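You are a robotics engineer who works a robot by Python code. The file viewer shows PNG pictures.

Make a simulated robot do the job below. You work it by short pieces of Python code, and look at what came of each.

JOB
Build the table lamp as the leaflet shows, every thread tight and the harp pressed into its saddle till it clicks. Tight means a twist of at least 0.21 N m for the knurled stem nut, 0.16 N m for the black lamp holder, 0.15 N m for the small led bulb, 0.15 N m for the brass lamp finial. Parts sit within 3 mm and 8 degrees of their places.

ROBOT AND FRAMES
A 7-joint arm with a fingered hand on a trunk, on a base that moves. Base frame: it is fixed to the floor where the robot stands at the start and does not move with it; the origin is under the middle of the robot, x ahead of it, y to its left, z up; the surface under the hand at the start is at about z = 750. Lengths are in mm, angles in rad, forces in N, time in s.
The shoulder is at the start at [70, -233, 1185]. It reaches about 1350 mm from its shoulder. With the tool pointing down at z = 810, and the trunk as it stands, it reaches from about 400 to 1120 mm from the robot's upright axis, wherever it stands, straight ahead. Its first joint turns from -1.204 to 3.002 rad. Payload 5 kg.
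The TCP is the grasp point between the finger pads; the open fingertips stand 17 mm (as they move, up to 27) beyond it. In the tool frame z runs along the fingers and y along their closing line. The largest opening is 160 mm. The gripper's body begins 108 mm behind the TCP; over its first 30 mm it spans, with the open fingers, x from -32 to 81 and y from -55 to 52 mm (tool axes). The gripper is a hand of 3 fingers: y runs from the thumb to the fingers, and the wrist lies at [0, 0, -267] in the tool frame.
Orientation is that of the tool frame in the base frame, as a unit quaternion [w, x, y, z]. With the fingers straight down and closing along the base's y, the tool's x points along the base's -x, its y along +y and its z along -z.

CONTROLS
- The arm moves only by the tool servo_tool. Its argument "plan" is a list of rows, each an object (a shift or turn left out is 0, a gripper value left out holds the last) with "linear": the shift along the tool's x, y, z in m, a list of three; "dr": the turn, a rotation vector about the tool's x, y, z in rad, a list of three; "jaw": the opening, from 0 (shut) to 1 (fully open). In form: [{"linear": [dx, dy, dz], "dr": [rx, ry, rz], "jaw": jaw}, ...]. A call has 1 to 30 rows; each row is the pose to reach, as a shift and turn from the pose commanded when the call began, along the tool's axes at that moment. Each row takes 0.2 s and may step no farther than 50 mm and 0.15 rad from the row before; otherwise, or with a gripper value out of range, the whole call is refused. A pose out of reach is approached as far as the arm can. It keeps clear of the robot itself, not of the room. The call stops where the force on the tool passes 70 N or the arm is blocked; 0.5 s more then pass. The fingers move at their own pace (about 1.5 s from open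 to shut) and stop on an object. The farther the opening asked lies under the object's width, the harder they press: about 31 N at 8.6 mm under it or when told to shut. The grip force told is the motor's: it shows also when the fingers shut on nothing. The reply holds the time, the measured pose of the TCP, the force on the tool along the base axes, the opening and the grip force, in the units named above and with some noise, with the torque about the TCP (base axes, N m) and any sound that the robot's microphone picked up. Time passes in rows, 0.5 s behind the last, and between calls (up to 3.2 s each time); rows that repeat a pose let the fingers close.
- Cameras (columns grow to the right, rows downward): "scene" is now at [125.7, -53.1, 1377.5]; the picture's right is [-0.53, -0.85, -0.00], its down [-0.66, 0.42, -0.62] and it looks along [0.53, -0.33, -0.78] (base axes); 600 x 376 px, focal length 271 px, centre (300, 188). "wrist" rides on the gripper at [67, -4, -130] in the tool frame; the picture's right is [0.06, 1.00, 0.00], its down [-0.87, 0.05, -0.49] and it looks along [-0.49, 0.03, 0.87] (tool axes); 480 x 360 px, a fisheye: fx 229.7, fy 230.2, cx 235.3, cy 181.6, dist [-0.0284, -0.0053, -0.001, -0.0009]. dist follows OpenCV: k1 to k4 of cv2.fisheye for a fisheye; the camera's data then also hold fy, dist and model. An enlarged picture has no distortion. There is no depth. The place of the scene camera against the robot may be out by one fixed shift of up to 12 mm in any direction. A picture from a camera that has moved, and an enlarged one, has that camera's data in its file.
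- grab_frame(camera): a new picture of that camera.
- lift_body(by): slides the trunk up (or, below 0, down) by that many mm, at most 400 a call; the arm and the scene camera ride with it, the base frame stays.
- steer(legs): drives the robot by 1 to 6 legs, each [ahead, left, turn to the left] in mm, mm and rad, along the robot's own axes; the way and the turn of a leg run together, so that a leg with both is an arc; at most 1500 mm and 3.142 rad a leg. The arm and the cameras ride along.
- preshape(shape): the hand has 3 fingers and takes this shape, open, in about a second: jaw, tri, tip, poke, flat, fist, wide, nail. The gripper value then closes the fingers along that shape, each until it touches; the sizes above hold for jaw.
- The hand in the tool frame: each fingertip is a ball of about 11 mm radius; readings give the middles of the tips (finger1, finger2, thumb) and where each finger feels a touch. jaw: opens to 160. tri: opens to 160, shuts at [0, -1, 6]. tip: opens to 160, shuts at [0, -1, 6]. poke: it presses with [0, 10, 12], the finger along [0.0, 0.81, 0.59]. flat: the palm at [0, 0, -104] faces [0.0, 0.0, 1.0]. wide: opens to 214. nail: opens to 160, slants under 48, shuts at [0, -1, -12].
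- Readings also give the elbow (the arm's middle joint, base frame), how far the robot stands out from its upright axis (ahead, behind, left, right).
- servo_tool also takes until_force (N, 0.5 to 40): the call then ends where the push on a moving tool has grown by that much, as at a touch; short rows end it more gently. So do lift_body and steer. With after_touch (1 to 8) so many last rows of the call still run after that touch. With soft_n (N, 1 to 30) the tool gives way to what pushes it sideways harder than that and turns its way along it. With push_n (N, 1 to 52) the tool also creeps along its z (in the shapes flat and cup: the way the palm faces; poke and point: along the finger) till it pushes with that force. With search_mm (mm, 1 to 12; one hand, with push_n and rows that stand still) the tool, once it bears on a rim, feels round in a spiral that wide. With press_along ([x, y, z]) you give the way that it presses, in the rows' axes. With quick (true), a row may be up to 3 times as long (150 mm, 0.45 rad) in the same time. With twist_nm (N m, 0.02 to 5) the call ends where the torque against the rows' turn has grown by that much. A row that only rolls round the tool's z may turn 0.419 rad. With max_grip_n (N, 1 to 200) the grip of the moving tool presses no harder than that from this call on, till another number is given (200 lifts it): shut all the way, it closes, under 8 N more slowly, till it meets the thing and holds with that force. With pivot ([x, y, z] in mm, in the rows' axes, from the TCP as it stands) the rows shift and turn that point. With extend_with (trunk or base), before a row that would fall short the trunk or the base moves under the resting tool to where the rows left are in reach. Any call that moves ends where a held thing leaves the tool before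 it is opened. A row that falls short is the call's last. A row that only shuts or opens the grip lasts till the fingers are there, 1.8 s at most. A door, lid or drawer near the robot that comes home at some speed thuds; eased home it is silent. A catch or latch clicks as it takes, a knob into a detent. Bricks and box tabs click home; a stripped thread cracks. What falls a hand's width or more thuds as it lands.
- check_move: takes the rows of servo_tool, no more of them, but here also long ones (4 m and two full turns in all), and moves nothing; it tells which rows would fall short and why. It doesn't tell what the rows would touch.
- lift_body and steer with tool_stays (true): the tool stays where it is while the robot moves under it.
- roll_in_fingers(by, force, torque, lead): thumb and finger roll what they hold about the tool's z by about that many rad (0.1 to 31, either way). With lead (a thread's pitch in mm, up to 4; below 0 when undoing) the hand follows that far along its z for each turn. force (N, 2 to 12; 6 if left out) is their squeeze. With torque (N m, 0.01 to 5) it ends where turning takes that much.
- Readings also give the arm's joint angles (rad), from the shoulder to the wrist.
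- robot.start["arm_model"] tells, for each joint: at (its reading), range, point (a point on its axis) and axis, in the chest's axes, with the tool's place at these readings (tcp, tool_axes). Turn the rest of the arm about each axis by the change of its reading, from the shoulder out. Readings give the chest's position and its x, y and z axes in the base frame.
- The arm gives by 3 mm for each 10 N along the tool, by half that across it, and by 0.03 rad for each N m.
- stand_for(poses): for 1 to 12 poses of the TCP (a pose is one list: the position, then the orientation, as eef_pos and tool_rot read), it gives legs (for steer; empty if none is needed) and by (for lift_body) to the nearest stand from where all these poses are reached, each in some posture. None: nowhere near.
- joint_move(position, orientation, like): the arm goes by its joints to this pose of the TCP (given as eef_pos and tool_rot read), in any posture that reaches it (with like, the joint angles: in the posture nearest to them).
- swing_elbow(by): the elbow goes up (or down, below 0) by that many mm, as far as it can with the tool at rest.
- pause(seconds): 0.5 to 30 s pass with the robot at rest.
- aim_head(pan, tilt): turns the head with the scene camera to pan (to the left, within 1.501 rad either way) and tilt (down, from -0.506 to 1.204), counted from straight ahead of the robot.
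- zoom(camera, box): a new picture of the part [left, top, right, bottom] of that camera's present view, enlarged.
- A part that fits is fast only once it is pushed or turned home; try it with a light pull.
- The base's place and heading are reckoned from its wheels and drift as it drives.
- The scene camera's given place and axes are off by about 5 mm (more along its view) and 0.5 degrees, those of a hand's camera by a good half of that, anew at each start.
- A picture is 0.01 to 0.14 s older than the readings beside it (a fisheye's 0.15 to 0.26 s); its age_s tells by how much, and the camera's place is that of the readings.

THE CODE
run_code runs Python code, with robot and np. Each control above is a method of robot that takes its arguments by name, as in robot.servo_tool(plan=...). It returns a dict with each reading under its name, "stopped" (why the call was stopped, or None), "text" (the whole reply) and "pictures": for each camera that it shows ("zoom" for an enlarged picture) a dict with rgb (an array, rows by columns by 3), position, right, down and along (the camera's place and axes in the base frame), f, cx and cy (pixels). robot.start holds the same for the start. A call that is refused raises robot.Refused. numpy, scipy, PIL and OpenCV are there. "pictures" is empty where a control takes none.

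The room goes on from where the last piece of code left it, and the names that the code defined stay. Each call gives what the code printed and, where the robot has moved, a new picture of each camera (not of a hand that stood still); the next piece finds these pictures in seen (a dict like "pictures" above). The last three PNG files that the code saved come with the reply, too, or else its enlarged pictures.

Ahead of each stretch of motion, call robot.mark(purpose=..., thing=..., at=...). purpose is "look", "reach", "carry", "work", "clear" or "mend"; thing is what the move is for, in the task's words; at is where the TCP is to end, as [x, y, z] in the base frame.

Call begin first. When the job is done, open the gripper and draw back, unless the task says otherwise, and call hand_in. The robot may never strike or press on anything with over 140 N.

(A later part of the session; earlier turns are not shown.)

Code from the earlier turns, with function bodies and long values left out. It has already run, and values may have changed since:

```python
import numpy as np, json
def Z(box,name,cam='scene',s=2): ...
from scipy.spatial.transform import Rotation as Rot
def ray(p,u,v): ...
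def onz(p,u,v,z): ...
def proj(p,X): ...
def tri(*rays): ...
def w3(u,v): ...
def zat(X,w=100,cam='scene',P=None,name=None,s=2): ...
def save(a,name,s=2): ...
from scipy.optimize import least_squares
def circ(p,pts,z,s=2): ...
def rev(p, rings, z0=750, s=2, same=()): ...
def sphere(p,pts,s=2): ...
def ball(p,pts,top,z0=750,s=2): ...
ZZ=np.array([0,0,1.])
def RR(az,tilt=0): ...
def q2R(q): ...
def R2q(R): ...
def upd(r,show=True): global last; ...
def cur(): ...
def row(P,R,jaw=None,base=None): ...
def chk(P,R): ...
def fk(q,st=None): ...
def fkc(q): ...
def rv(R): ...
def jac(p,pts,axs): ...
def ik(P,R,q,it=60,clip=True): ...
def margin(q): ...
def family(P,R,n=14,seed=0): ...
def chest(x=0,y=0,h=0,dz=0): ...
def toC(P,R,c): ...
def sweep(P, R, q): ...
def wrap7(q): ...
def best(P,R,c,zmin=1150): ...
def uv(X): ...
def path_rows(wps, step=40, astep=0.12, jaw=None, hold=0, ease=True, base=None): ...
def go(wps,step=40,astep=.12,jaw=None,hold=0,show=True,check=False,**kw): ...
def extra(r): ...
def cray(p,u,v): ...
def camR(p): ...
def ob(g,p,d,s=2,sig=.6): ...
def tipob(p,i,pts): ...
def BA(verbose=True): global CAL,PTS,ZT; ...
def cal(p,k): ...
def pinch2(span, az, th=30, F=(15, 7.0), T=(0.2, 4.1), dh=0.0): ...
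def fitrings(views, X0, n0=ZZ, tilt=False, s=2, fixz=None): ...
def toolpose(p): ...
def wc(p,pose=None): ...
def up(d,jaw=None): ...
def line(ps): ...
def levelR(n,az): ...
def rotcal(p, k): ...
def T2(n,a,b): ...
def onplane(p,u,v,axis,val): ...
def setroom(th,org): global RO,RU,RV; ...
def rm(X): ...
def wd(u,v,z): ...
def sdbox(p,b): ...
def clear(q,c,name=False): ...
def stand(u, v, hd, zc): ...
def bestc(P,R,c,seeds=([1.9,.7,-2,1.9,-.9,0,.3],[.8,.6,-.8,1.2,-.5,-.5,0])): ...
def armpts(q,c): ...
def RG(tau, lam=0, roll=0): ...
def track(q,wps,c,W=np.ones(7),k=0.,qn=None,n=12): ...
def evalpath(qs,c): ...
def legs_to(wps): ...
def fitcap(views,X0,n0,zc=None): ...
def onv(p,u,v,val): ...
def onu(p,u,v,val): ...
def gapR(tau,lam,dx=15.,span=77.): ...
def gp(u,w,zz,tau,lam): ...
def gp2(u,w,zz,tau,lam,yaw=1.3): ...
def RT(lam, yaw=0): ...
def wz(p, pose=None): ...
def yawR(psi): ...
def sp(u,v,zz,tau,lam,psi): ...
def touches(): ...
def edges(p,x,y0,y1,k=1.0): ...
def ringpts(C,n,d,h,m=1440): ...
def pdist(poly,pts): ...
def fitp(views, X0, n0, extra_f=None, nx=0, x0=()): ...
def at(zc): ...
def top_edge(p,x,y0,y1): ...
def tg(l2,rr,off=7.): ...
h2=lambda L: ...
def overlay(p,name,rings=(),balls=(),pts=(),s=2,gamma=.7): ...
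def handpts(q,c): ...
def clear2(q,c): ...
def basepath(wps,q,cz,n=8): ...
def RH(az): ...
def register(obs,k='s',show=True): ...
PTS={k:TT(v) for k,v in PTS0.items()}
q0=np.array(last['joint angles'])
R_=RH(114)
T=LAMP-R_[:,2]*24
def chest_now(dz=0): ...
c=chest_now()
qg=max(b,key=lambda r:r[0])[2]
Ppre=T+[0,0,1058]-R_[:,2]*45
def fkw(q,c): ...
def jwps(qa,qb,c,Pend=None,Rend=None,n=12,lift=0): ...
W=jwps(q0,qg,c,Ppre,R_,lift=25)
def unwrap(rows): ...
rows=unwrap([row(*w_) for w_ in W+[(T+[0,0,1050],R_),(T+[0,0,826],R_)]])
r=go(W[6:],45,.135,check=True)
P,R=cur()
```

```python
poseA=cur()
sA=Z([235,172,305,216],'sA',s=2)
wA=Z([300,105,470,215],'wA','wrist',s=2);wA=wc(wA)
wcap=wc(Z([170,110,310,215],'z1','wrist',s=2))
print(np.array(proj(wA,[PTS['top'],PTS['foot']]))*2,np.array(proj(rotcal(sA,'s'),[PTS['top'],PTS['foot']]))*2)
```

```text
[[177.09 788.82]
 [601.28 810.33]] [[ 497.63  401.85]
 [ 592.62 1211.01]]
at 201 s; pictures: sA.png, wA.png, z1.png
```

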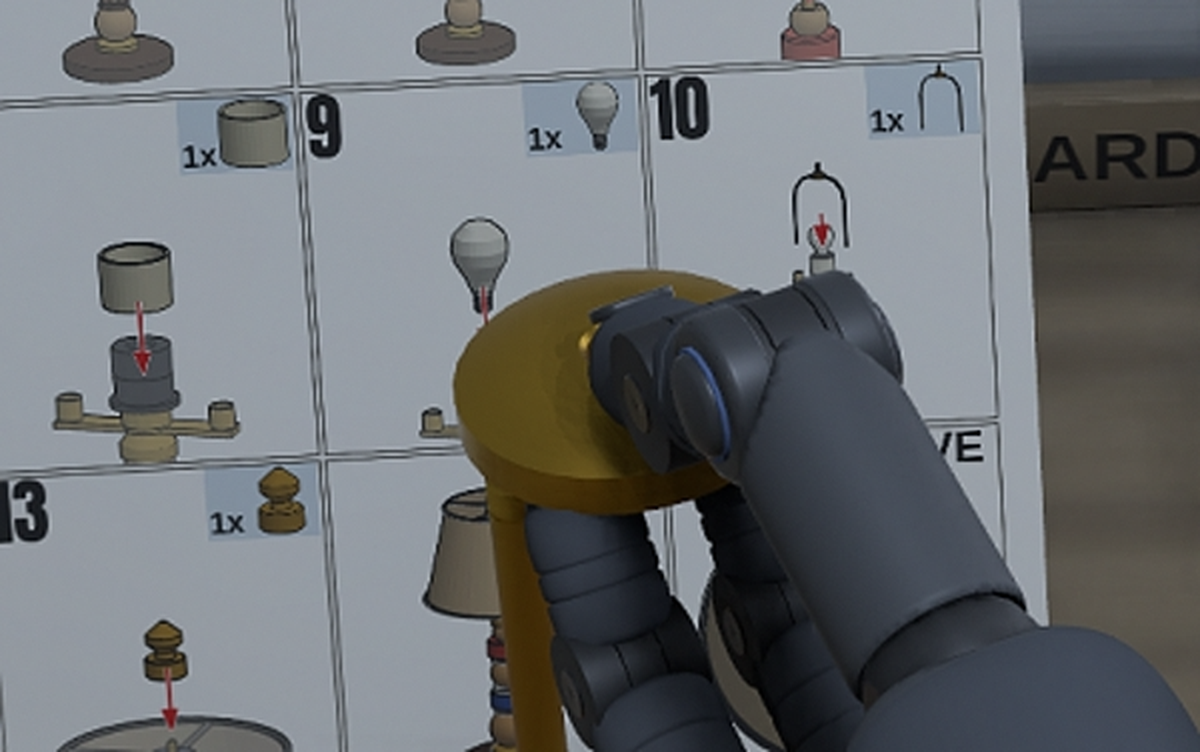

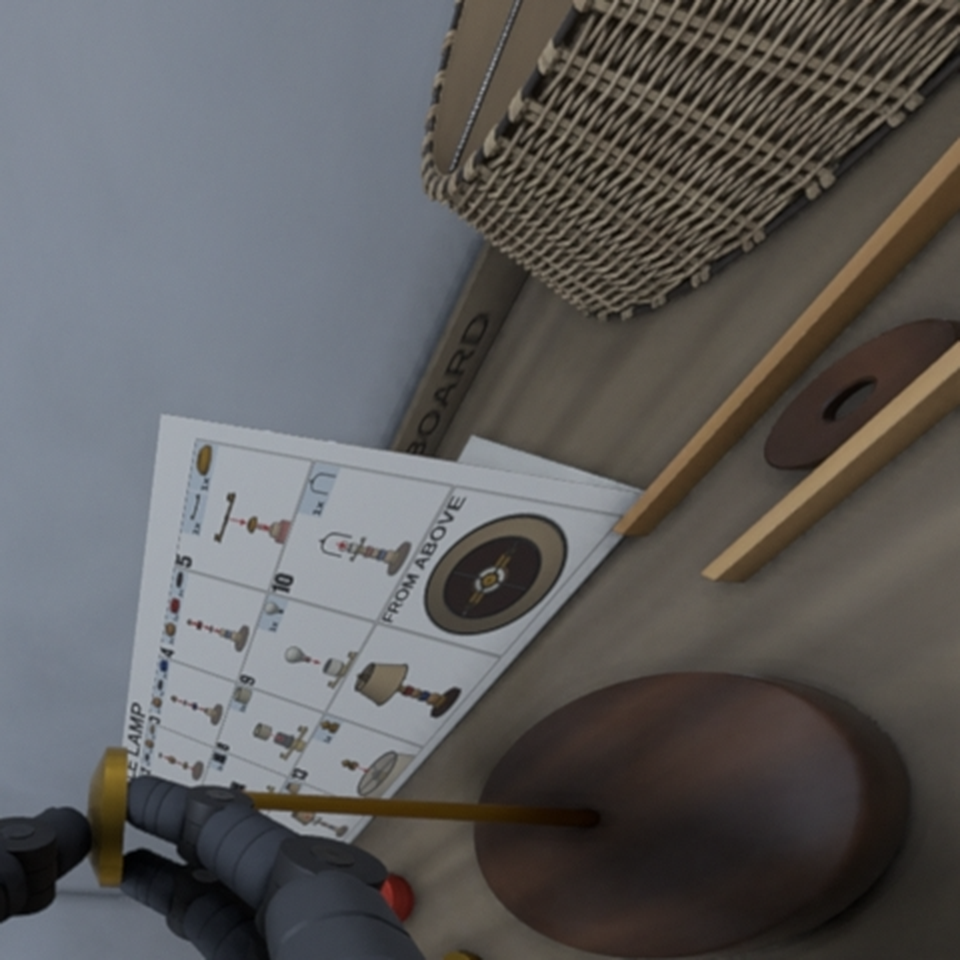

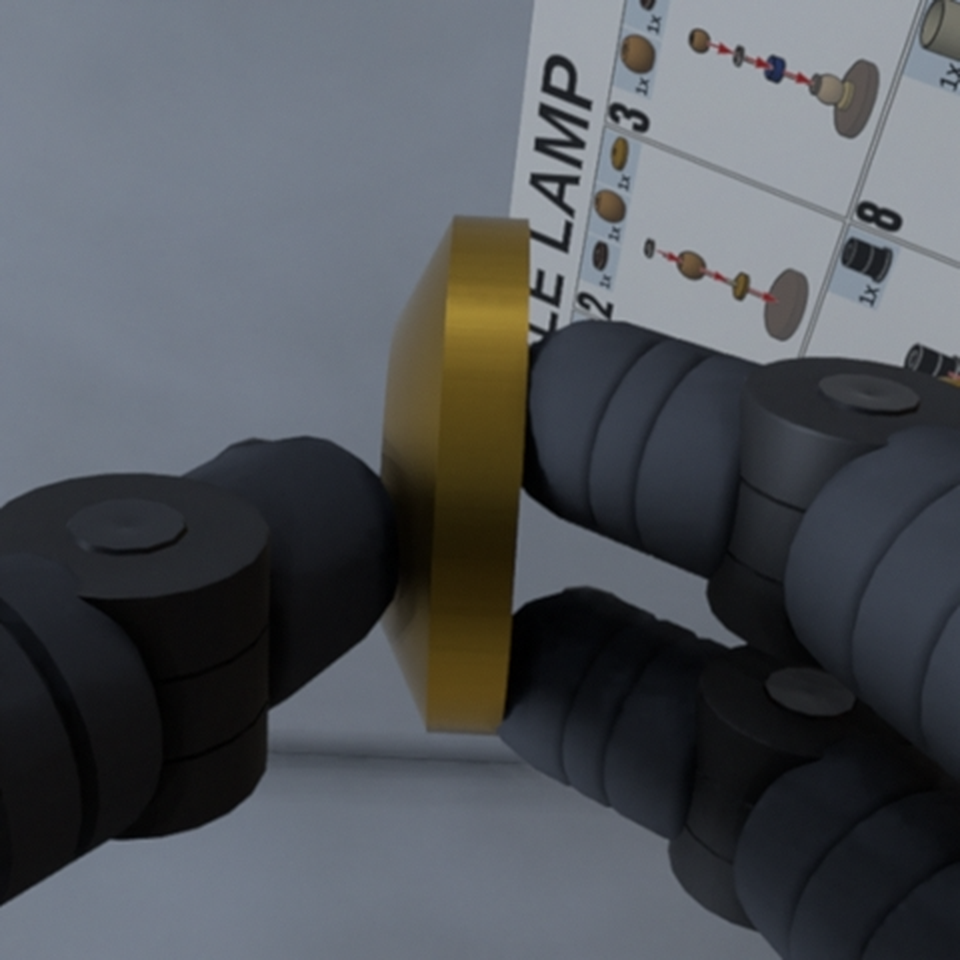

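```python
wB=wc(Z([315,120,395,190],'wB','wrist',s=2))
def hedges(p,y,x0,x1,k=1.0):
    q=dict(p);q['rgb']=p['rgb'].transpose(1,0,2);return [(float(a),float(b)) for a,b in edges(q,y,x0,x1,k)]
print(np.array(proj(wB,[PTS['top']-[0,0,d] for d in (30,60,100,140)])))
for y in (262,275,300,330,355,372):print(y,[e for e in hedges(sA,y,235,290) if e[1]>5])
for x in range(20,480,60):
    print(x,[e for e in top_edge(wB,x,100,460) if e[1]>20])
```

```text
[[-36.02 230.48]
 [ 93.39 237.09]
 [263.93 245.79]
 [432.22 254.39]]
262 [(245.0, 29.6), (261.8, 13.0)]
275 [(246.3, 31.0), (263.3, 12.4)]
300 [(249.2, 32.3), (272.0, 13.4)]
330 [(244.7, 82.0), (248.3, 5.6), (252.1, 11.0), (253.9, 8.8), (275.1, 13.4)]
355 [(246.1, 73.7), (255.4, 13.5), (280.5, 49.7), (283.2, 72.7), (286.0, 11.5)]
372 [(239.0, 32.9), (245.3, 13.1), (248.9, 15.7), (259.2, 9.6), (283.0, 71.2)]
20 [(105.9, 57.3), (166.0, 24.4), (171.0, 25.0), (228.9, 54.3), (271.1, 23.0), (274.0, 26.3)]
80 [(125.9, 45.7), (141.2, 38.9), (156.6, 33.7), (189.9, 25.4), (195.0, 24.4), (232.3, 41.7), (274.9, 68.3), (306.5, 57.3)]
140 [(213.9, 25.7), (219.0, 25.3), (235.6, 49.1), (278.0, 36.6), (297.5, 27.9), (301.9, 37.3), (329.0, 71.2)]
200 [(238.7, 52.9), (281.2, 69.2), (309.2, 37.3), (332.9, 41.9), (339.5, 59.0)]
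260 [(175.9, 39.6), (178.7, 34.6), (193.1, 29.8), (234.5, 31.3), (238.6, 55.6), (242.2, 54.0), (284.4, 53.5), (313.7, 39.2)]
320 [(102.4, 31.6), (136.9, 61.2), (142.2, 28.6), (181.4, 20.7), (245.3, 37.6)]
380 [(116.8, 32.4), (119.0, 23.8), (121.0, 25.3), (123.2, 33.4), (145.3, 41.8), (179.0, 41.1), (290.8, 26.4)]
440 [(111.5, 39.9), (293.9, 27.8)]
at 201 s; pictures: wB.png
```

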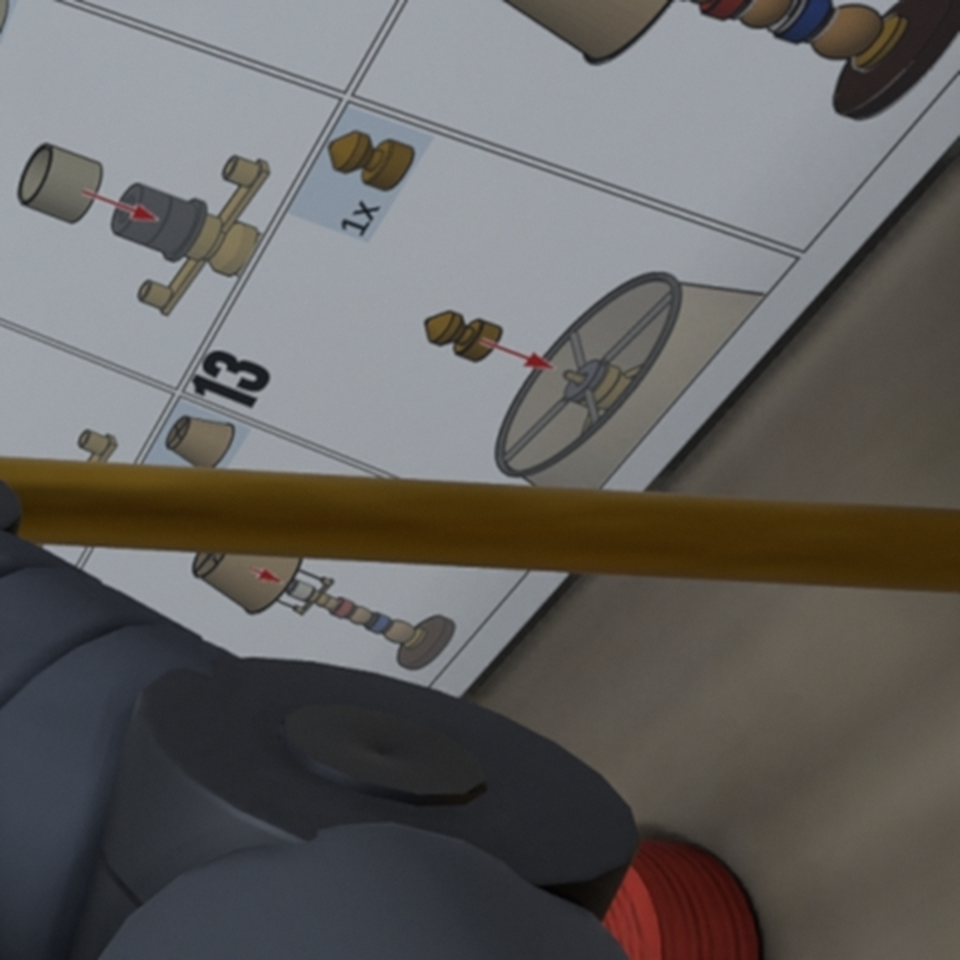

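```python
P,R=cur()
flat=h2l=[(a/2-.25,b/2-.25) for a,b in [(529,220),(530,280),(529,340),(519,530),(514,600),(508,680),(501,733)]]
H=lambda L:[(a/2-.25,b/2-.25) for a,b in L]
upr=H([(455,216),(448,260),(444,330),(438,450),(433,580),(429,680),(426,730)]);top=H([(396,328),(388,380),(382,460),(383,620)])
C,n,xx,e=fitp([(wcap,[(58.1,0,flat),(58.1,8,upr),(34.9,13.9,top)])],P+R@np.array([1,7,24]),-R[:,1])
print('cap in tool',(R.T@(C-P)).round(2),(R.T@n*100).round(1),e,'n world',(n*100).round(1))
sc=rotcal(sA,'s')
su=H([(454,385),(470,343),(520,298),(560,282),(640,269),(700,277),(735,290),(470,428),(520,463),(600,480),(680,471)]);sf=H([(470,462),(500,490),(560,510),(620,512),(700,498)])
def rotcam(p,a,b):
    q=dict(p);Rc=camR(p)@Rot.from_rotvec([a/1000,b/1000,0]).as_matrix();q.update(right=Rc[:,0],down=Rc[:,1],along=Rc[:,2]);return q
def linedist(p,X,uv_):
    o,d=ray(p,*uv_);m=np.cross(d,ZZ);m/=np.linalg.norm(m);return (X-o)@m
def f(x):
    s_=rotcam(sc,x[0],x[1]);S=np.r_[x[2],x[3],0]
    out=pdist(proj(s_,ringpts(C,n,58.1,8,360)),np.array(su))+pdist(proj(s_,ringpts(C,n,58.1,0,360)),np.array(sf))
    out+=[linedist(s_,S,u)*3 for u in[(260.6,300),(263.7,330)]]+[linedist(wB,S,u)*4 for u in[(80,253.6),(140,256.8),(200,260),(260,263.3)]]
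    return out
r_=least_squares(f,[0,0,*PTS['top'][:2]]);print(r_.x,np.round(r_.fun,1))
S=np.r_[r_.x[2:4],PTS['top'][2]];print('stem top in tool',R.T@(S-P),'vs scene-only',R.T@(PTS['top']-P))
print('stem diam from wrist',abs(linedist(wB,S,(140,235.6))-linedist(wB,S,(140,278))))
overlay(rotcam(sc,*r_.x[:2]),'o1',rings=[(C,n,58.1,0),(C,n,58.1,8),(C,n,11,13.9),(S,ZZ,10,0),(S,ZZ,10,-30),(S,ZZ,10,-60)])
```

```text
cap in tool [ 0.8   6.95 22.91] [  -1.2 -100.     1.7] 1.39 n world [  2.4  -0.2 100. ]
[  -0.91   -7.19  503.99 -273.47] [-0.1  0.8  0.4  1.   0.9  1.2  1.1  0.6  1.3  0.6 -0.5 -1.  -0.7  1.1  2.3  1.  -0.3  0.3 -0.3 -0.1  0.1  0.3]
stem top in tool [-6.47 38.03 71.64] vs scene-only [-0.87 38.01 68.  ]
stem diam from wrist 9.864021707519331
at 201 s; pictures: o1.png
```

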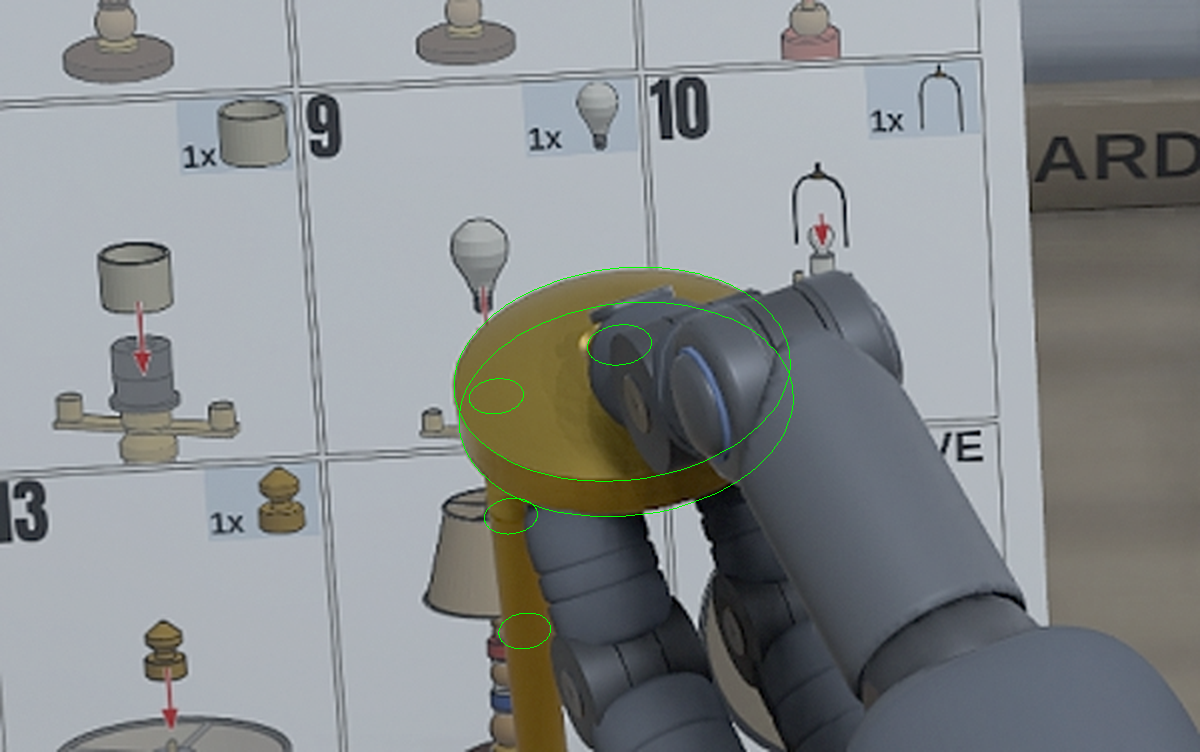

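```python
Ct=R.T@(C-P);nt=R.T@n
Rn=Rot.from_rotvec(np.cross(n,ZZ)).as_matrix()@R
Pn=S+[0,0,6]-Rn@Ct
r=go([(Pn+[0,0,9]-Rn[:,2]*14,Rn),(Pn,Rn)],step=14)
P,R=cur();print(P-Pn)
sA=Z([235,182,305,226],'sA',s=2)
wB=wc(Z([320,120,420,200],'wB','wrist',s=2))
wcap=wc(Z([170,110,310,215],'z1','wrist',s=2))
```

```text
t 202.9 stop None pos [481.9, -264.7, 1033.3] az 85.3 tilt 165.7 roll -88.6 F [0.1, -0.2, -0.5] T [0.0, 0.07, 0.0] gap 9.2 grip 6.3
     {'fingertips': [[15.4, 14.9, 5.8], [-15.7, 15.5, 6.0], [-0.5, -16.3, 5.0]], 'touch': [[14.8, 6.7, 6.5], [-14.8, 7.8, 7.1], [0.2, -7.4, 7.5]], 'joint angles': [1.349, -0.024, -2.192, 1.785, 0.885, -0.67, -2.032], 'elbow': [-173.2, -376.5, 1227.7], "joints allow a turn about the tool's z of": [5.585, -1.222]}
[-0.56  0.58  1.55]
at 203 s; pictures: scene, wrist, sA.png, wB.png, z1.png
```

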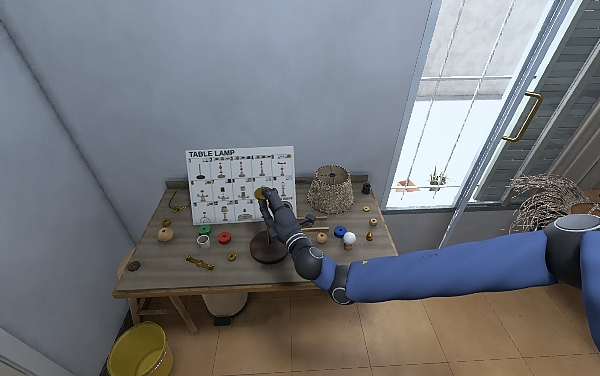

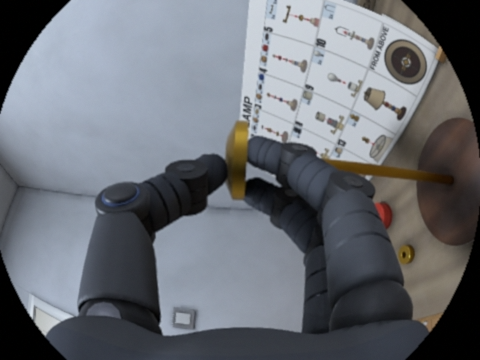

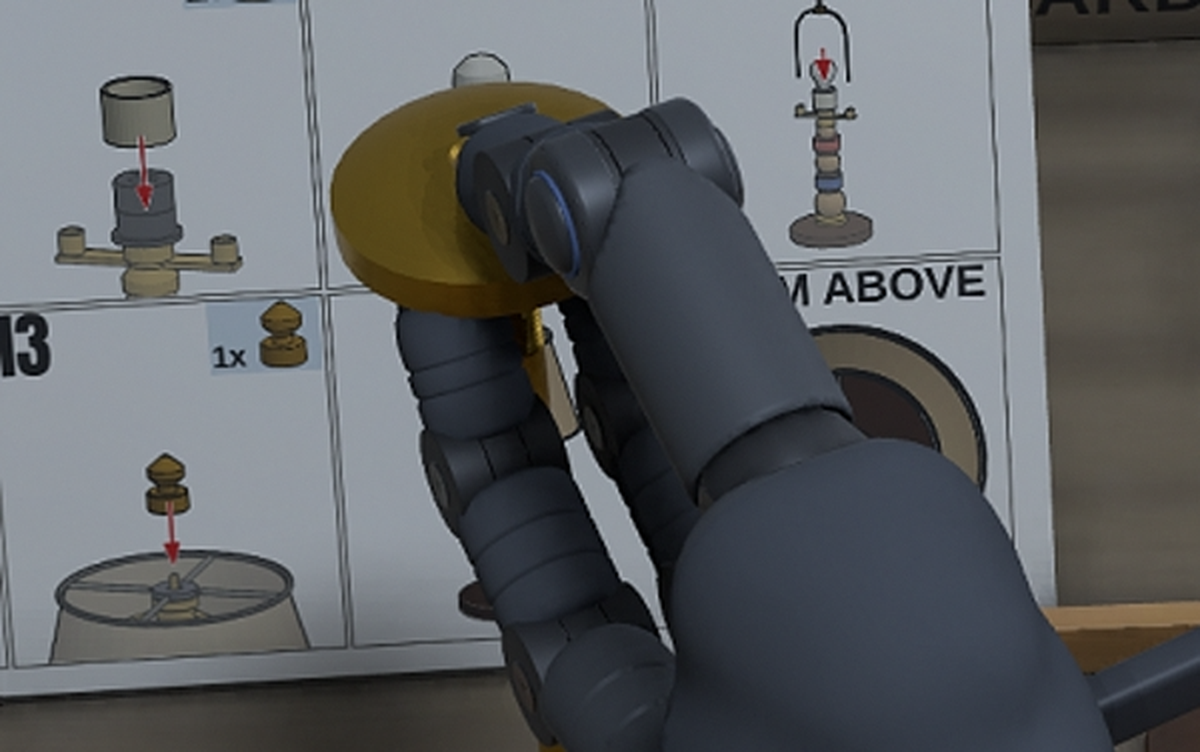

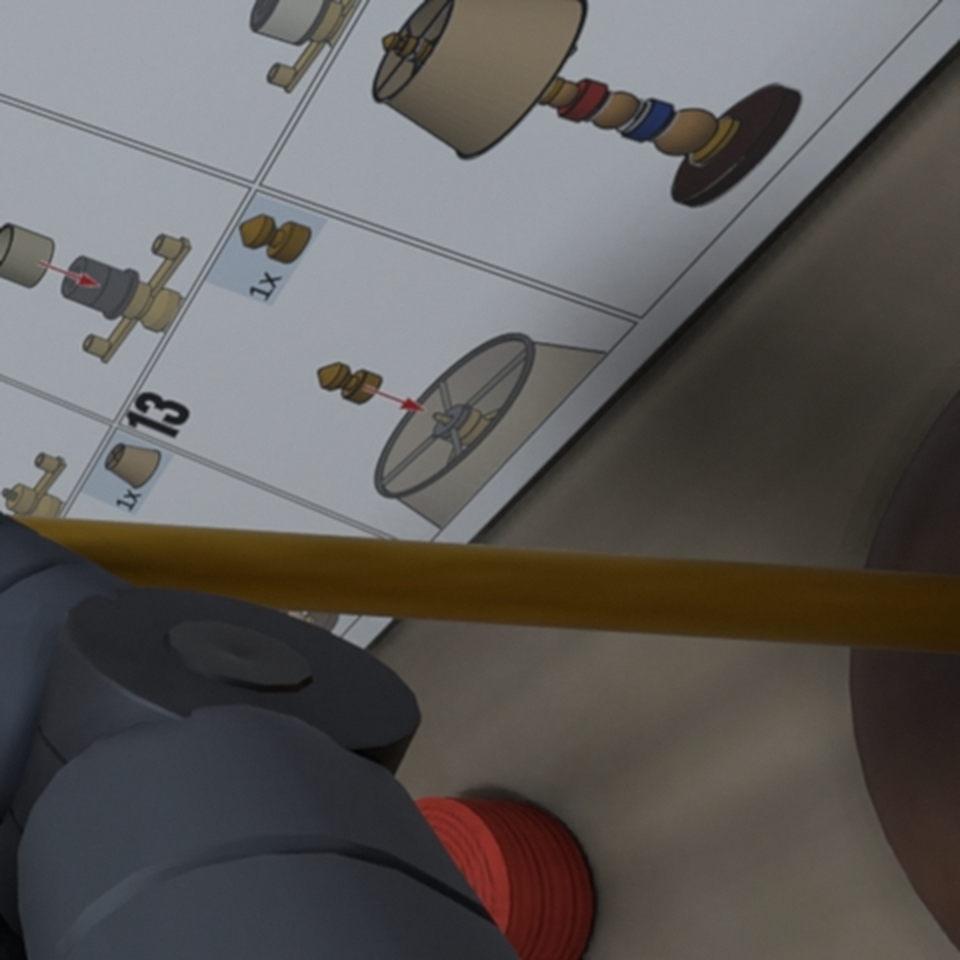

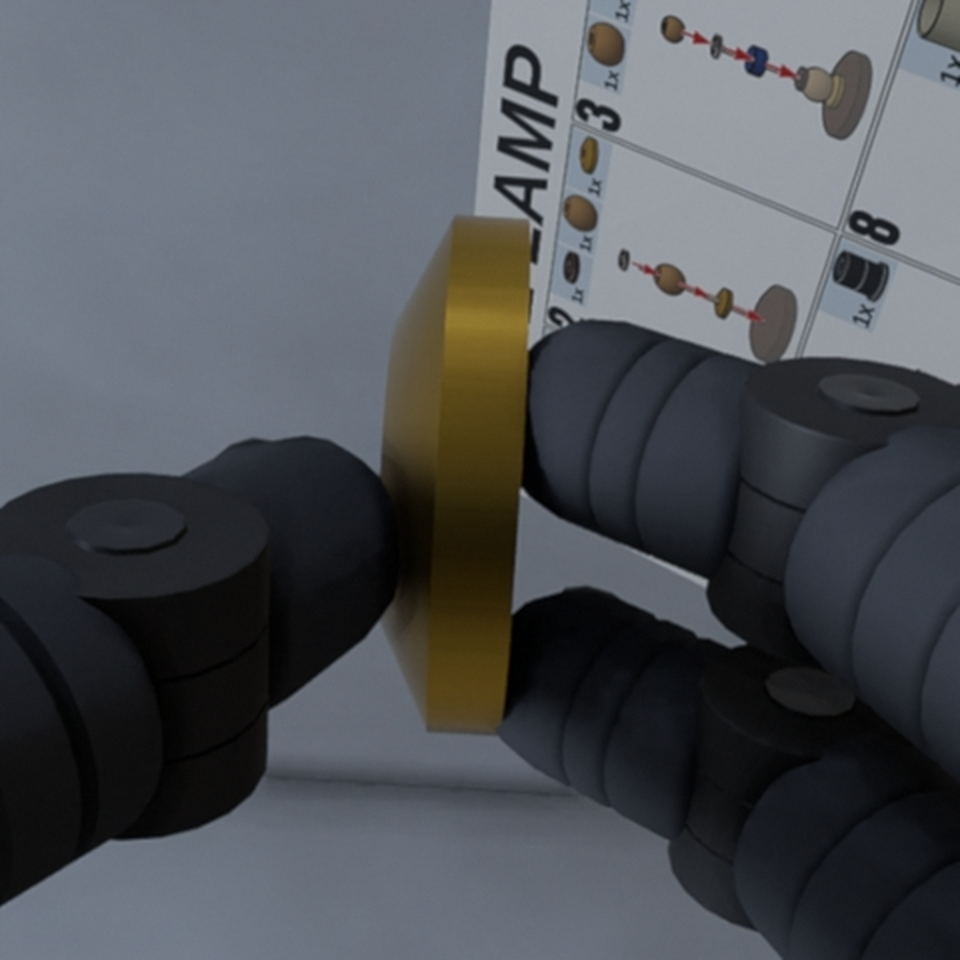

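```python
for y in (158,165,172,185,192,373):print(y,[e for e in hedges(sA,y,255,285) if e[1]>8])
for x in (40,100,200,240,300,360,400,460):print(x,[e for e in top_edge(wB,x,250,335) if e[1]>10])
for y in (80,97,110):print('capL',y,[e for e in hedges(sA,y,155,185) if e[1]>15])
for x in (200,230,260,290):print('capT',x,[e for e in top_edge(sA,x,30,62) if e[1]>15],[e for e in top_edge(sA,x,132,165) if e[1]>8])
P,R=cur();C=P+R@Ct;n=R@nt;sc=rotcal(sA,'s')
overlay(rotcam(sc,*r_.x[:2]),'o1',rings=[(C,n,58.1,0),(C,n,58.1,8),(C,n,11,13.9),(S,ZZ,10,0),(S,ZZ,10,-30),(S,ZZ,10,-45),(S,ZZ,10,-140)])
```

```text
158 [(260.3, 13.5), (266.8, 51.6), (270.2, 39.6), (281.7, 95.3)]
165 [(262.9, 10.6), (267.5, 58.1), (270.7, 55.4), (275.5, 60.4), (282.7, 92.8)]
172 [(262.9, 19.5), (268.4, 31.3), (271.1, 14.3), (276.3, 67.6)]
185 [(262.9, 11.1), (273.0, 43.1), (278.3, 25.6), (281.0, 64.5)]
192 [(265.4, 12.7), (273.4, 37.8), (281.0, 33.8)]
373 [(269.1, 21.6), (281.1, 8.1)]
40 [(259.2, 53.5), (277.1, 10.2)]
100 [(263.1, 55.0), (295.3, 11.4)]
200 [(269.5, 45.7)]
240 [(264.1, 41.5), (271.1, 21.8), (274.0, 13.4), (310.9, 20.9)]
300 [(277.2, 12.9), (314.9, 28.8)]
360 [(280.1, 17.2), (318.7, 26.2)]
400 [(282.8, 13.2), (321.1, 18.4)]
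460 []
capL 80 [(156.0, 22.2), (160.0, 39.8), (169.3, 54.9)]
capL 97 [(158.4, 36.8), (161.0, 55.8), (164.7, 73.9)]
capL 110 [(156.9, 44.8), (159.0, 32.6), (162.2, 52.6), (166.0, 60.7)]
capT 200 [(52.6, 46.9)] [(136.3, 14.0), (152.6, 14.7), (154.8, 9.1)]
capT 230 [(36.8, 18.2)] [(141.6, 22.3), (158.5, 12.7)]
capT 260 [(40.6, 56.1), (52.0, 16.0)] [(141.0, 8.9), (156.4, 8.3)]
capT 290 [(45.9, 53.6), (58.2, 18.3)] [(148.2, 25.8)]
at 203 s; pictures: o1.png
```

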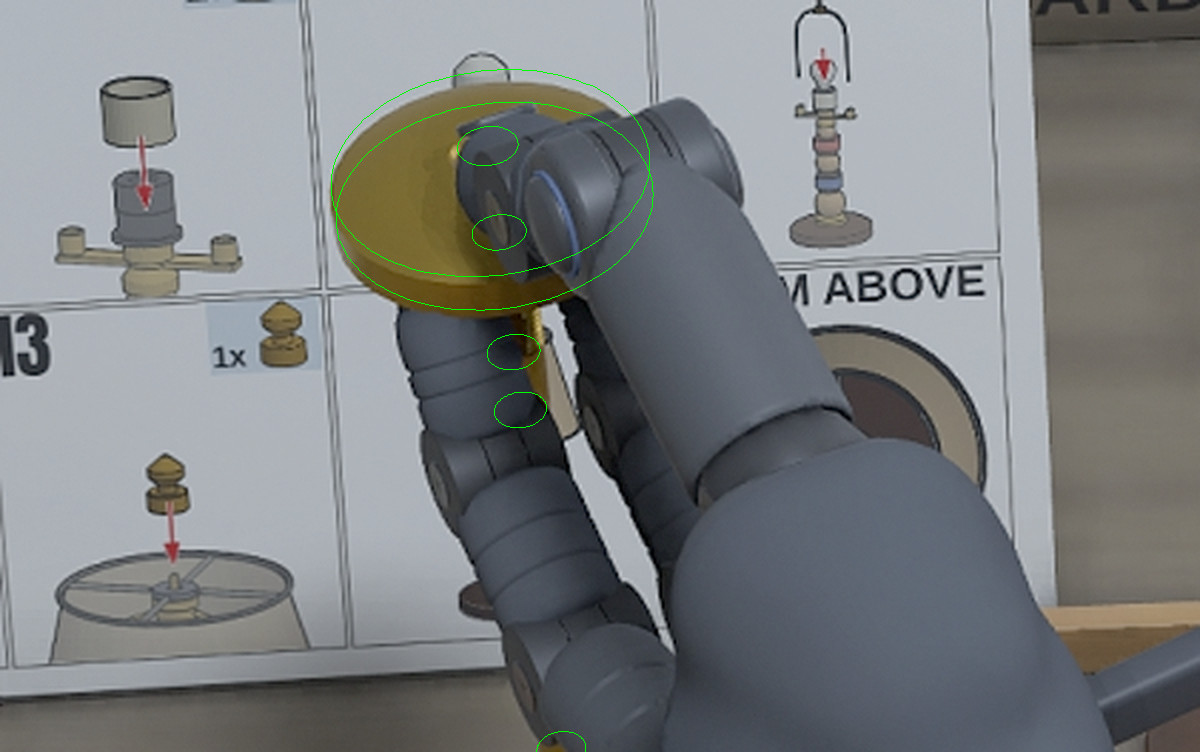

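```python
su=[(169.3,80),(164.7,97),(200,52.6),(260,40.6),(290,45.9),(200,136.3),(230,141.6),(260,141.0)];sf=[(200,152.6),(230,158.5),(260,156.4),(290,148.2)]
wl=[(100,263.1,295.3),(240,272,310.9),(300,277.2,314.9),(360,280.1,318.7),(400,282.8,321.1)]
def f(x):
    s_=rotcam(sc,x[0],x[1]);S_=np.r_[x[2],x[3],0]
    out=pdist(proj(s_,ringpts(C,n,58.1+2*x[4],8,360)),np.array(su))+pdist(proj(s_,ringpts(C,n,58.1+2*x[4],0,360)),np.array(sf))
    out+=[(linedist(s_,S_,u)-sg*x[5])*3 for u,sg in[((273.0,185),-1),((273.4,192),-1),((269.1,373),1)]]
    out+=[linedist(wB,S_,u)*4 for u in[(40,259.2+19.2),(100,263.1+19.2),(240,291.6),(300,296),(360,299.4),(400,302)]]
    return out
r_=least_squares(f,[0,0,*S[:2],0,4.5]);print(r_.x,np.round(r_.fun,1))
S2=np.r_[r_.x[2:4],S[2]];print('stem-cap in tool',R.T@(S2-C),'world',S2-C, 'first est',S-C)
print('stem diam from wrist',abs(linedist(wB,S2,(360,280.1))-linedist(wB,S2,(360,318.7))),abs(linedist(wB,S2,(240,272))-linedist(wB,S2,(240,310.9))))
print('n',n*100)
```

```text
[   1.18   -6.94  502.77 -273.91   -0.22    5.04] [-0.3 -0.6  0.3  0.6 -0.2  0.4  0.9 -0.9 -0.2  0.5  0.7 -1.  -0.2  0.2  0.  -1.1 -0.9 -0.   0.8  0.5  0.7]
stem-cap in tool [ 1.19  7.68 -0.51] world [-0.68 -0.98 -7.7 ] first est [ 0.53 -0.54 -7.7 ]
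stem diam from wrist 9.847197828605474 9.903972527555304
n [ -0.38   0.82 100.  ]
at 203 s; pictures: none, as the robot has not moved
```

```python
P,R=cur()
d=np.array([-.45,-.9,0])
zs=[2.5,5,6.5,7.7,8.9,10,11.2,13,15,17,19,21,23,25,27,29,31,33,35,38,41,44]
rows=[row(P+d-[0,0,k],R) for k in zs]
r=upd(robot.servo_tool(plan=rows,until_force=2));extra(r)
P,R=cur();print('cap bottom z',(P+R@Ct)[2])
wcap=wc(Z([150,100,310,225],'z1','wrist',s=2))
sA=Z([235,182,305,226],'sA',s=2)
```

```text
t 204.8 stop stopped in row 7: the force on the tool changed by as much as was asked; the commanded pose now lies on the row's line, as far along as the tool got pos [481.2, -265.8, 1025.3] az 85.3 tilt 165.7 roll -88.6 F [-1.0, 0.3, 0.3] T [0.02, 0.03, -0.03] gap 9.2 grip 7.3
     {'fingertips': [[15.4, 14.9, 5.8], [-15.2, 15.5, 5.3], [-0.5, -16.3, 5.0]], 'touch': [[14.9, 5.9, 7.5], [-14.8, 7.1, 7.2], [-0.1, -7.6, 7.2]], 'joint angles': [1.346, -0.028, -2.204, 1.775, 0.894, -0.663, -2.03], 'elbow': [-170.7, -373.1, 1222.9], "joints allow a turn about the tool's z of": [5.76, -1.222], 'stopped in row 7': "the force on the tool changed by as much as was asked; the commanded pose now lies on the row's line, as far along as the tool got"}
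['touch: [[14.9, 5.9, 7.5], [-14.8, 7.1, 7.2], [-0.1, -7.6, 7.2]]', "joints allow a turn about the tool's z of: [5.76, -1.222]", "stopped in row 7: the force on the tool changed by as much as was asked; the commanded pose now lies on the row's line, as far along as the tool got"]
cap bottom z 1018.8786598784405
at 205 s; pictures: scene, wrist, z1.png, sA.png
```

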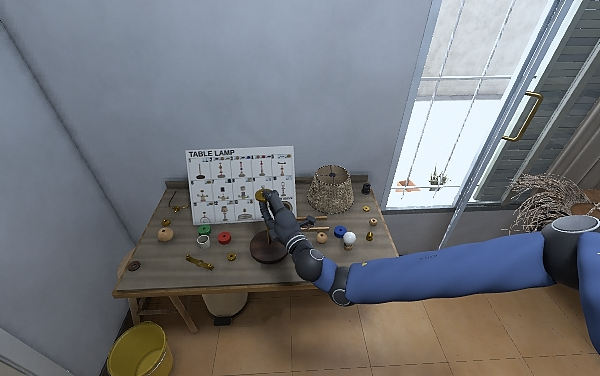

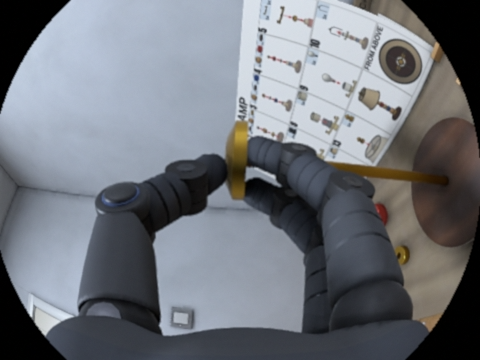

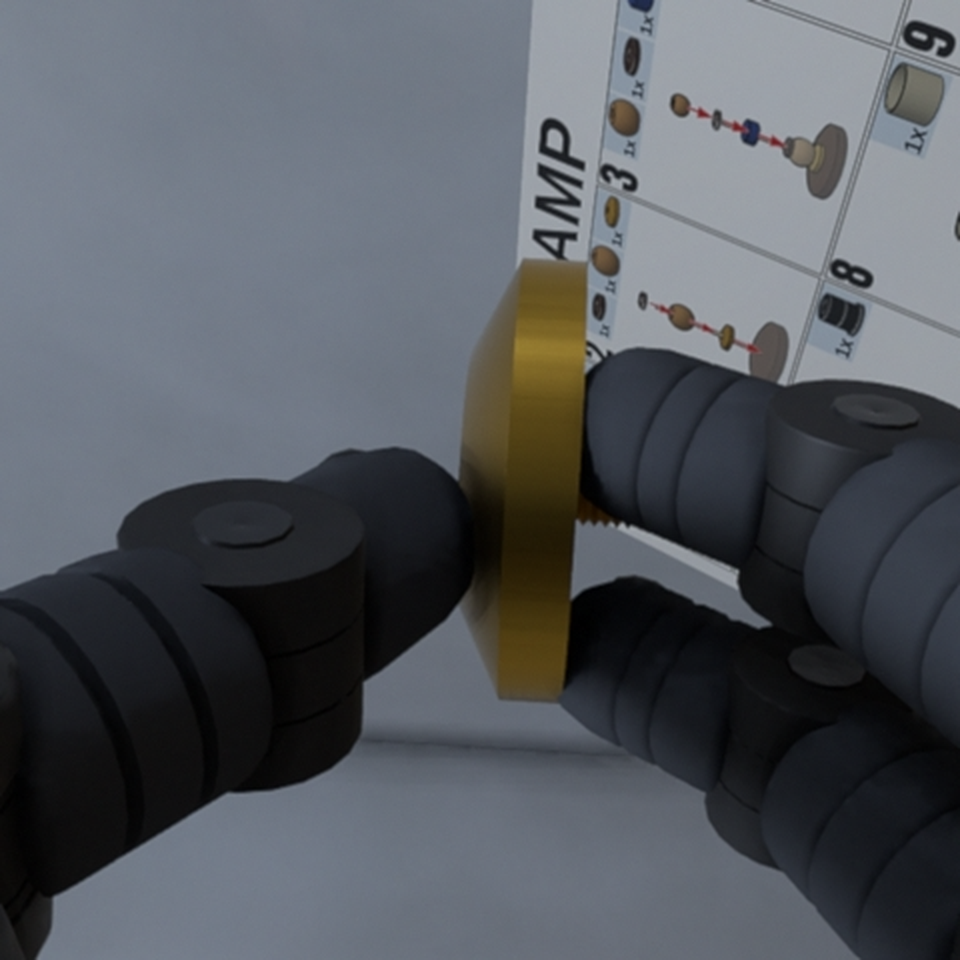

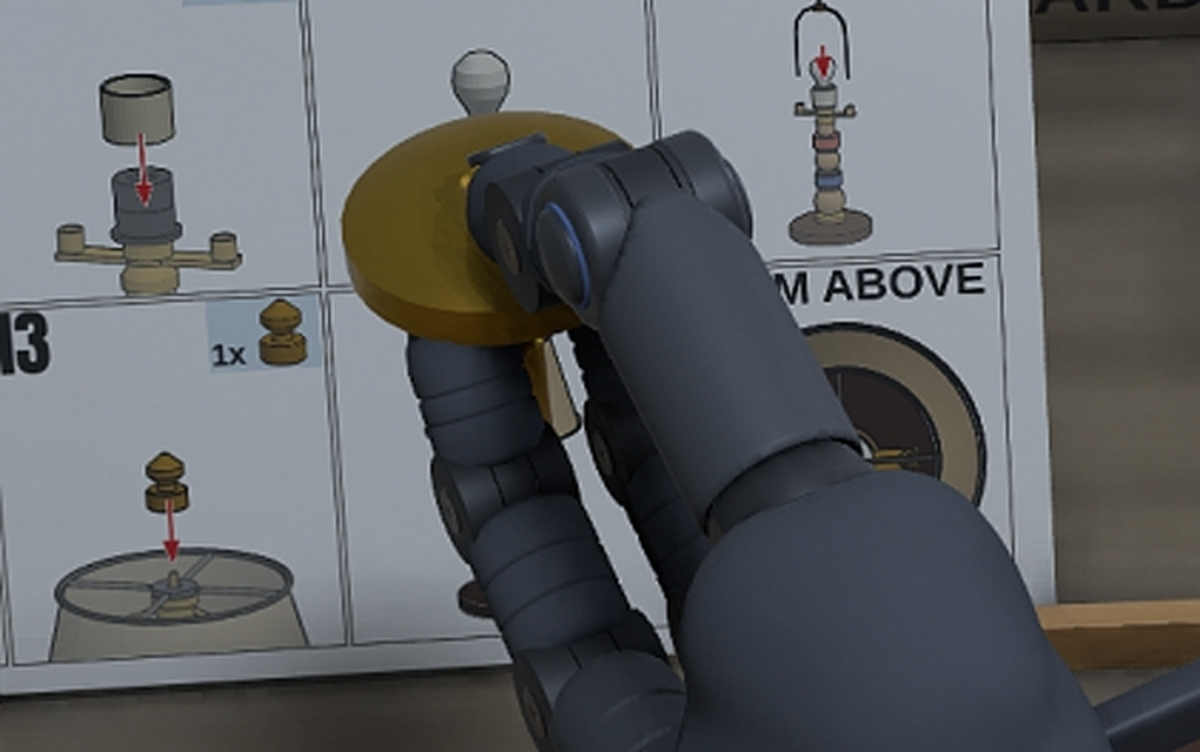

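```python
wt=wc(Z([215,140,275,185],'z2','wrist',s=2))
P,R=cur();C=P+R@Ct;n=R@nt
overlay(wt,'o2',rings=[(C,n,58.1,0),(C,n,58.1,8),(C,n,10,0),(C,n,10,-3),(C,n,10,-6)])
overlay(wcap,'o1',rings=[(C,n,58.1,0),(C,n,58.1,8),(C,n,34.9,13.9),(C,n,10,0),(C,n,10,-3),(C,n,10,-6)])
for y in (180,185,192,200):print(y,[e for e in hedges(sA,y,255,285) if e[1]>8])
for y in (95,112,125):print('capL',y,[e for e in hedges(sA,y,160,190) if e[1]>15])
for x in (200,235,265,295):print('capT',x,[e for e in top_edge(sA,x,45,80) if e[1]>15],[e for e in top_edge(sA,x,142,180) if e[1]>8])
```

```text
180 [(261.5, 13.8), (272.2, 41.7), (277.0, 35.9), (279.2, 76.1)]
185 [(263.3, 14.9), (272.8, 44.4), (278.4, 23.9), (281.1, 64.9)]
192 [(265.7, 17.2), (273.2, 42.9), (281.0, 33.4)]
200 [(268.4, 19.3), (274.3, 42.2)]
capL 95 [(175.0, 64.2)]
capL 112 [(162.2, 49.7), (170.3, 70.3)]
capL 125 [(163.1, 38.5), (172.0, 68.7)]
capT 200 [(70.8, 53.6)] [(148.8, 12.2), (164.1, 72.5)]
capT 235 [(78.3, 25.3)] [(155.6, 20.1), (172.3, 13.5)]
capT 265 [(55.2, 55.0)] [(156.0, 8.7), (170.1, 8.6), (174.0, 8.1)]
capT 295 [(60.8, 55.0), (73.8, 19.8)] [(163.6, 22.2)]
at 205 s; pictures: z2.png, o2.png, o1.png
```

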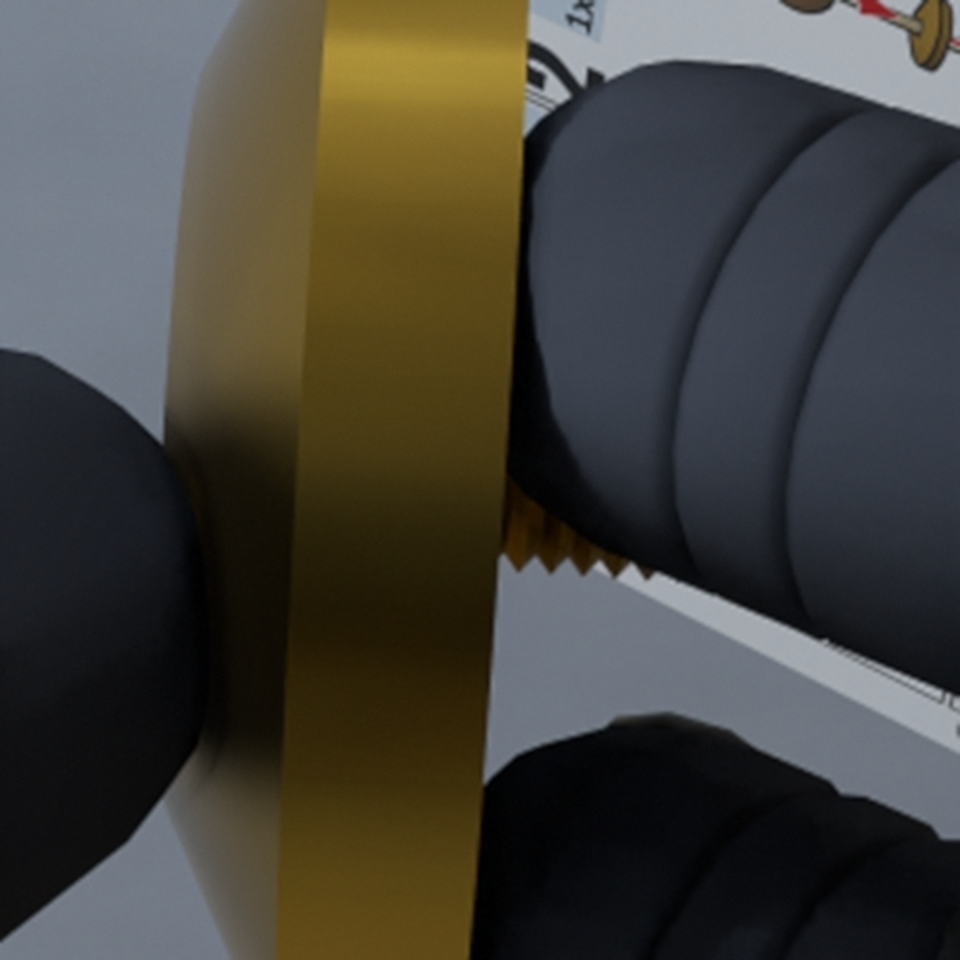

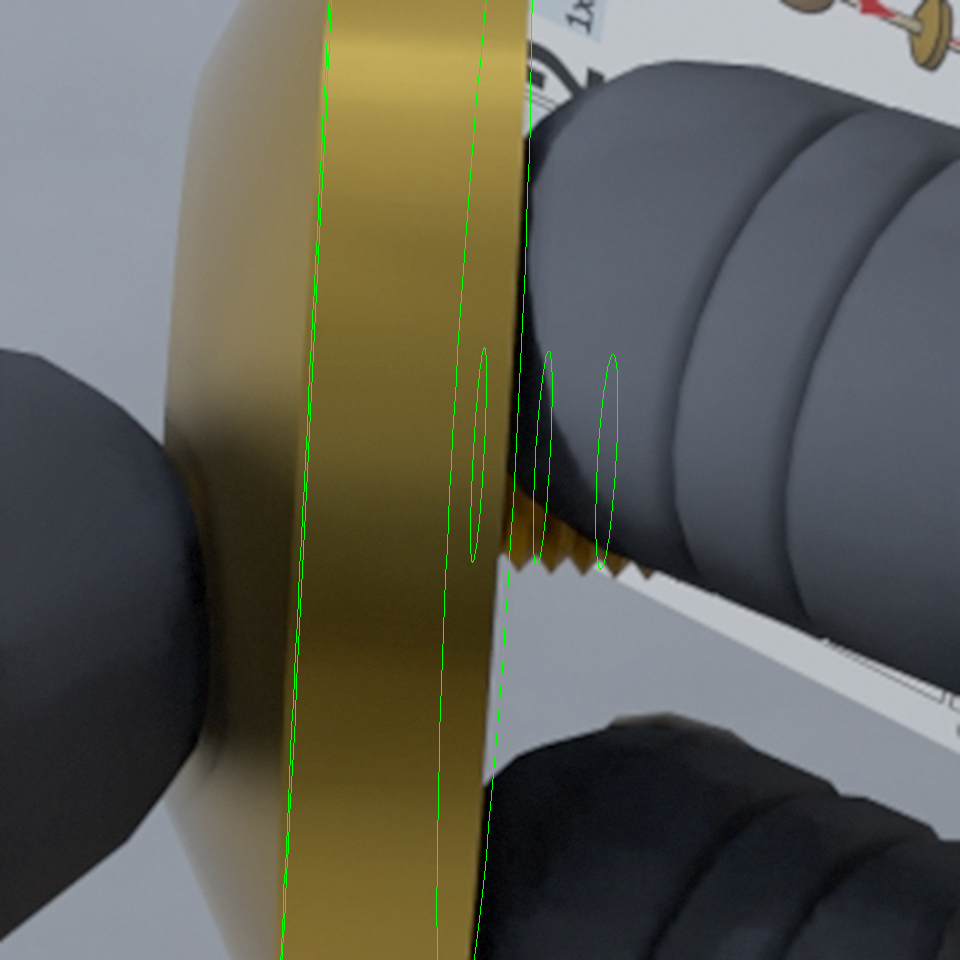

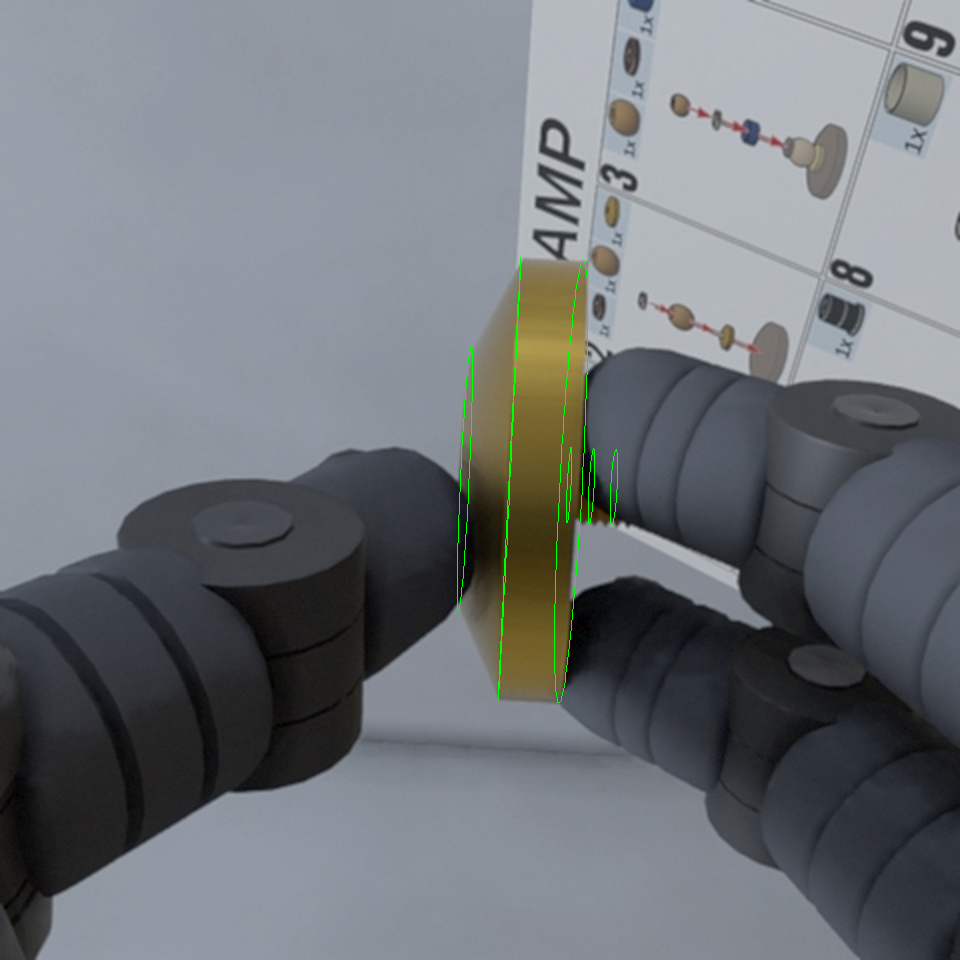

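```python
sc=rotcal(sA,'s')
su=[(175,95),(170.3,112),(200,70.8),(265,55.2),(295,60.8),(200,148.8),(235,155.6),(265,156)];sf=[(200,164.1),(235,172.3),(265,170.1),(295,163.6)]
for rs in (4.7,5.0):
  def f(x):
    s_=rotcam(sc,x[0],x[1]);S_=np.r_[x[2],x[3],0]
    out=pdist(proj(s_,ringpts(C,n,58.1+2*x[4],8,360)),np.array(su))+pdist(proj(s_,ringpts(C,n,58.1+2*x[4],0,360)),np.array(sf))
    out+=[(linedist(s_,S_,u)+rs)*3 for u in[(272.2,180),(272.8,185),(273.2,192),(274.3,200)]]
    out+=[(abs(linedist(wt,S_,u))-4.95)*8 for u in H([(519,572),(551,573.5),(583,575),(615,577)])]
    return out
  r_=least_squares(f,[0,0,*C[:2],0]);print(r_.x,np.round(r_.fun,1))
  S2=np.r_[r_.x[2:4],S[2]];print('stem-cap in tool',R.T@(S2-C),'world',S2-C)
r=upd(robot.pause(seconds=.6));extra(r)
```

```text
[   1.22   -7.03  502.14 -273.76   -0.3 ] [-0.4 -1.   0.7  0.6 -0.   0.1  1.4 -1.2  0.   1.   1.4 -1.9 -0.1 -0.2  0.3  0.1  0.2  0.  -0.1 -0.1]
stem-cap in tool [-0.05 -0.31 -0.67] world [-0.62  0.27  0.3 ]
[   1.22   -7.03  502.56 -273.71   -0.3 ] [-0.4 -1.   0.7  0.6 -0.   0.1  1.4 -1.2  0.   1.   1.4 -1.9 -0.1 -0.2  0.3  0.1  0.2  0.  -0.1 -0.1]
stem-cap in tool [-0.24 -0.3  -0.28] world [-0.2   0.32  0.3 ]
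t 205.4 stop None pos [481.2, -265.8, 1025.3] az 85.3 tilt 165.7 roll -88.6 F [-0.9, 0.3, -0.7] T [0.0, 0.06, -0.03] gap 9.2 grip 6.9
     {'mean force': [-0.41, 0.41, -0.51], 'fingertips': [[15.4, 14.9, 5.8], [-15.2, 15.5, 5.3], [-0.5, -16.3, 5.0]], 'touch': [[14.5, 6.1, 7.3], [-15.1, 7.3, 7.3], [-0.1, -7.7, 7.3]], 'joint angles': [1.346, -0.028, -2.204, 1.775, 0.894, -0.663, -2.03], 'elbow': [-170.7, -373.1, 1222.9]}
['mean force: [-0.41, 0.41, -0.51]', 'touch: [[14.5, 6.1, 7.3], [-15.1, 7.3, 7.3], [-0.1, -7.7, 7.3]]']
at 205 s; pictures: scene, wrist
```

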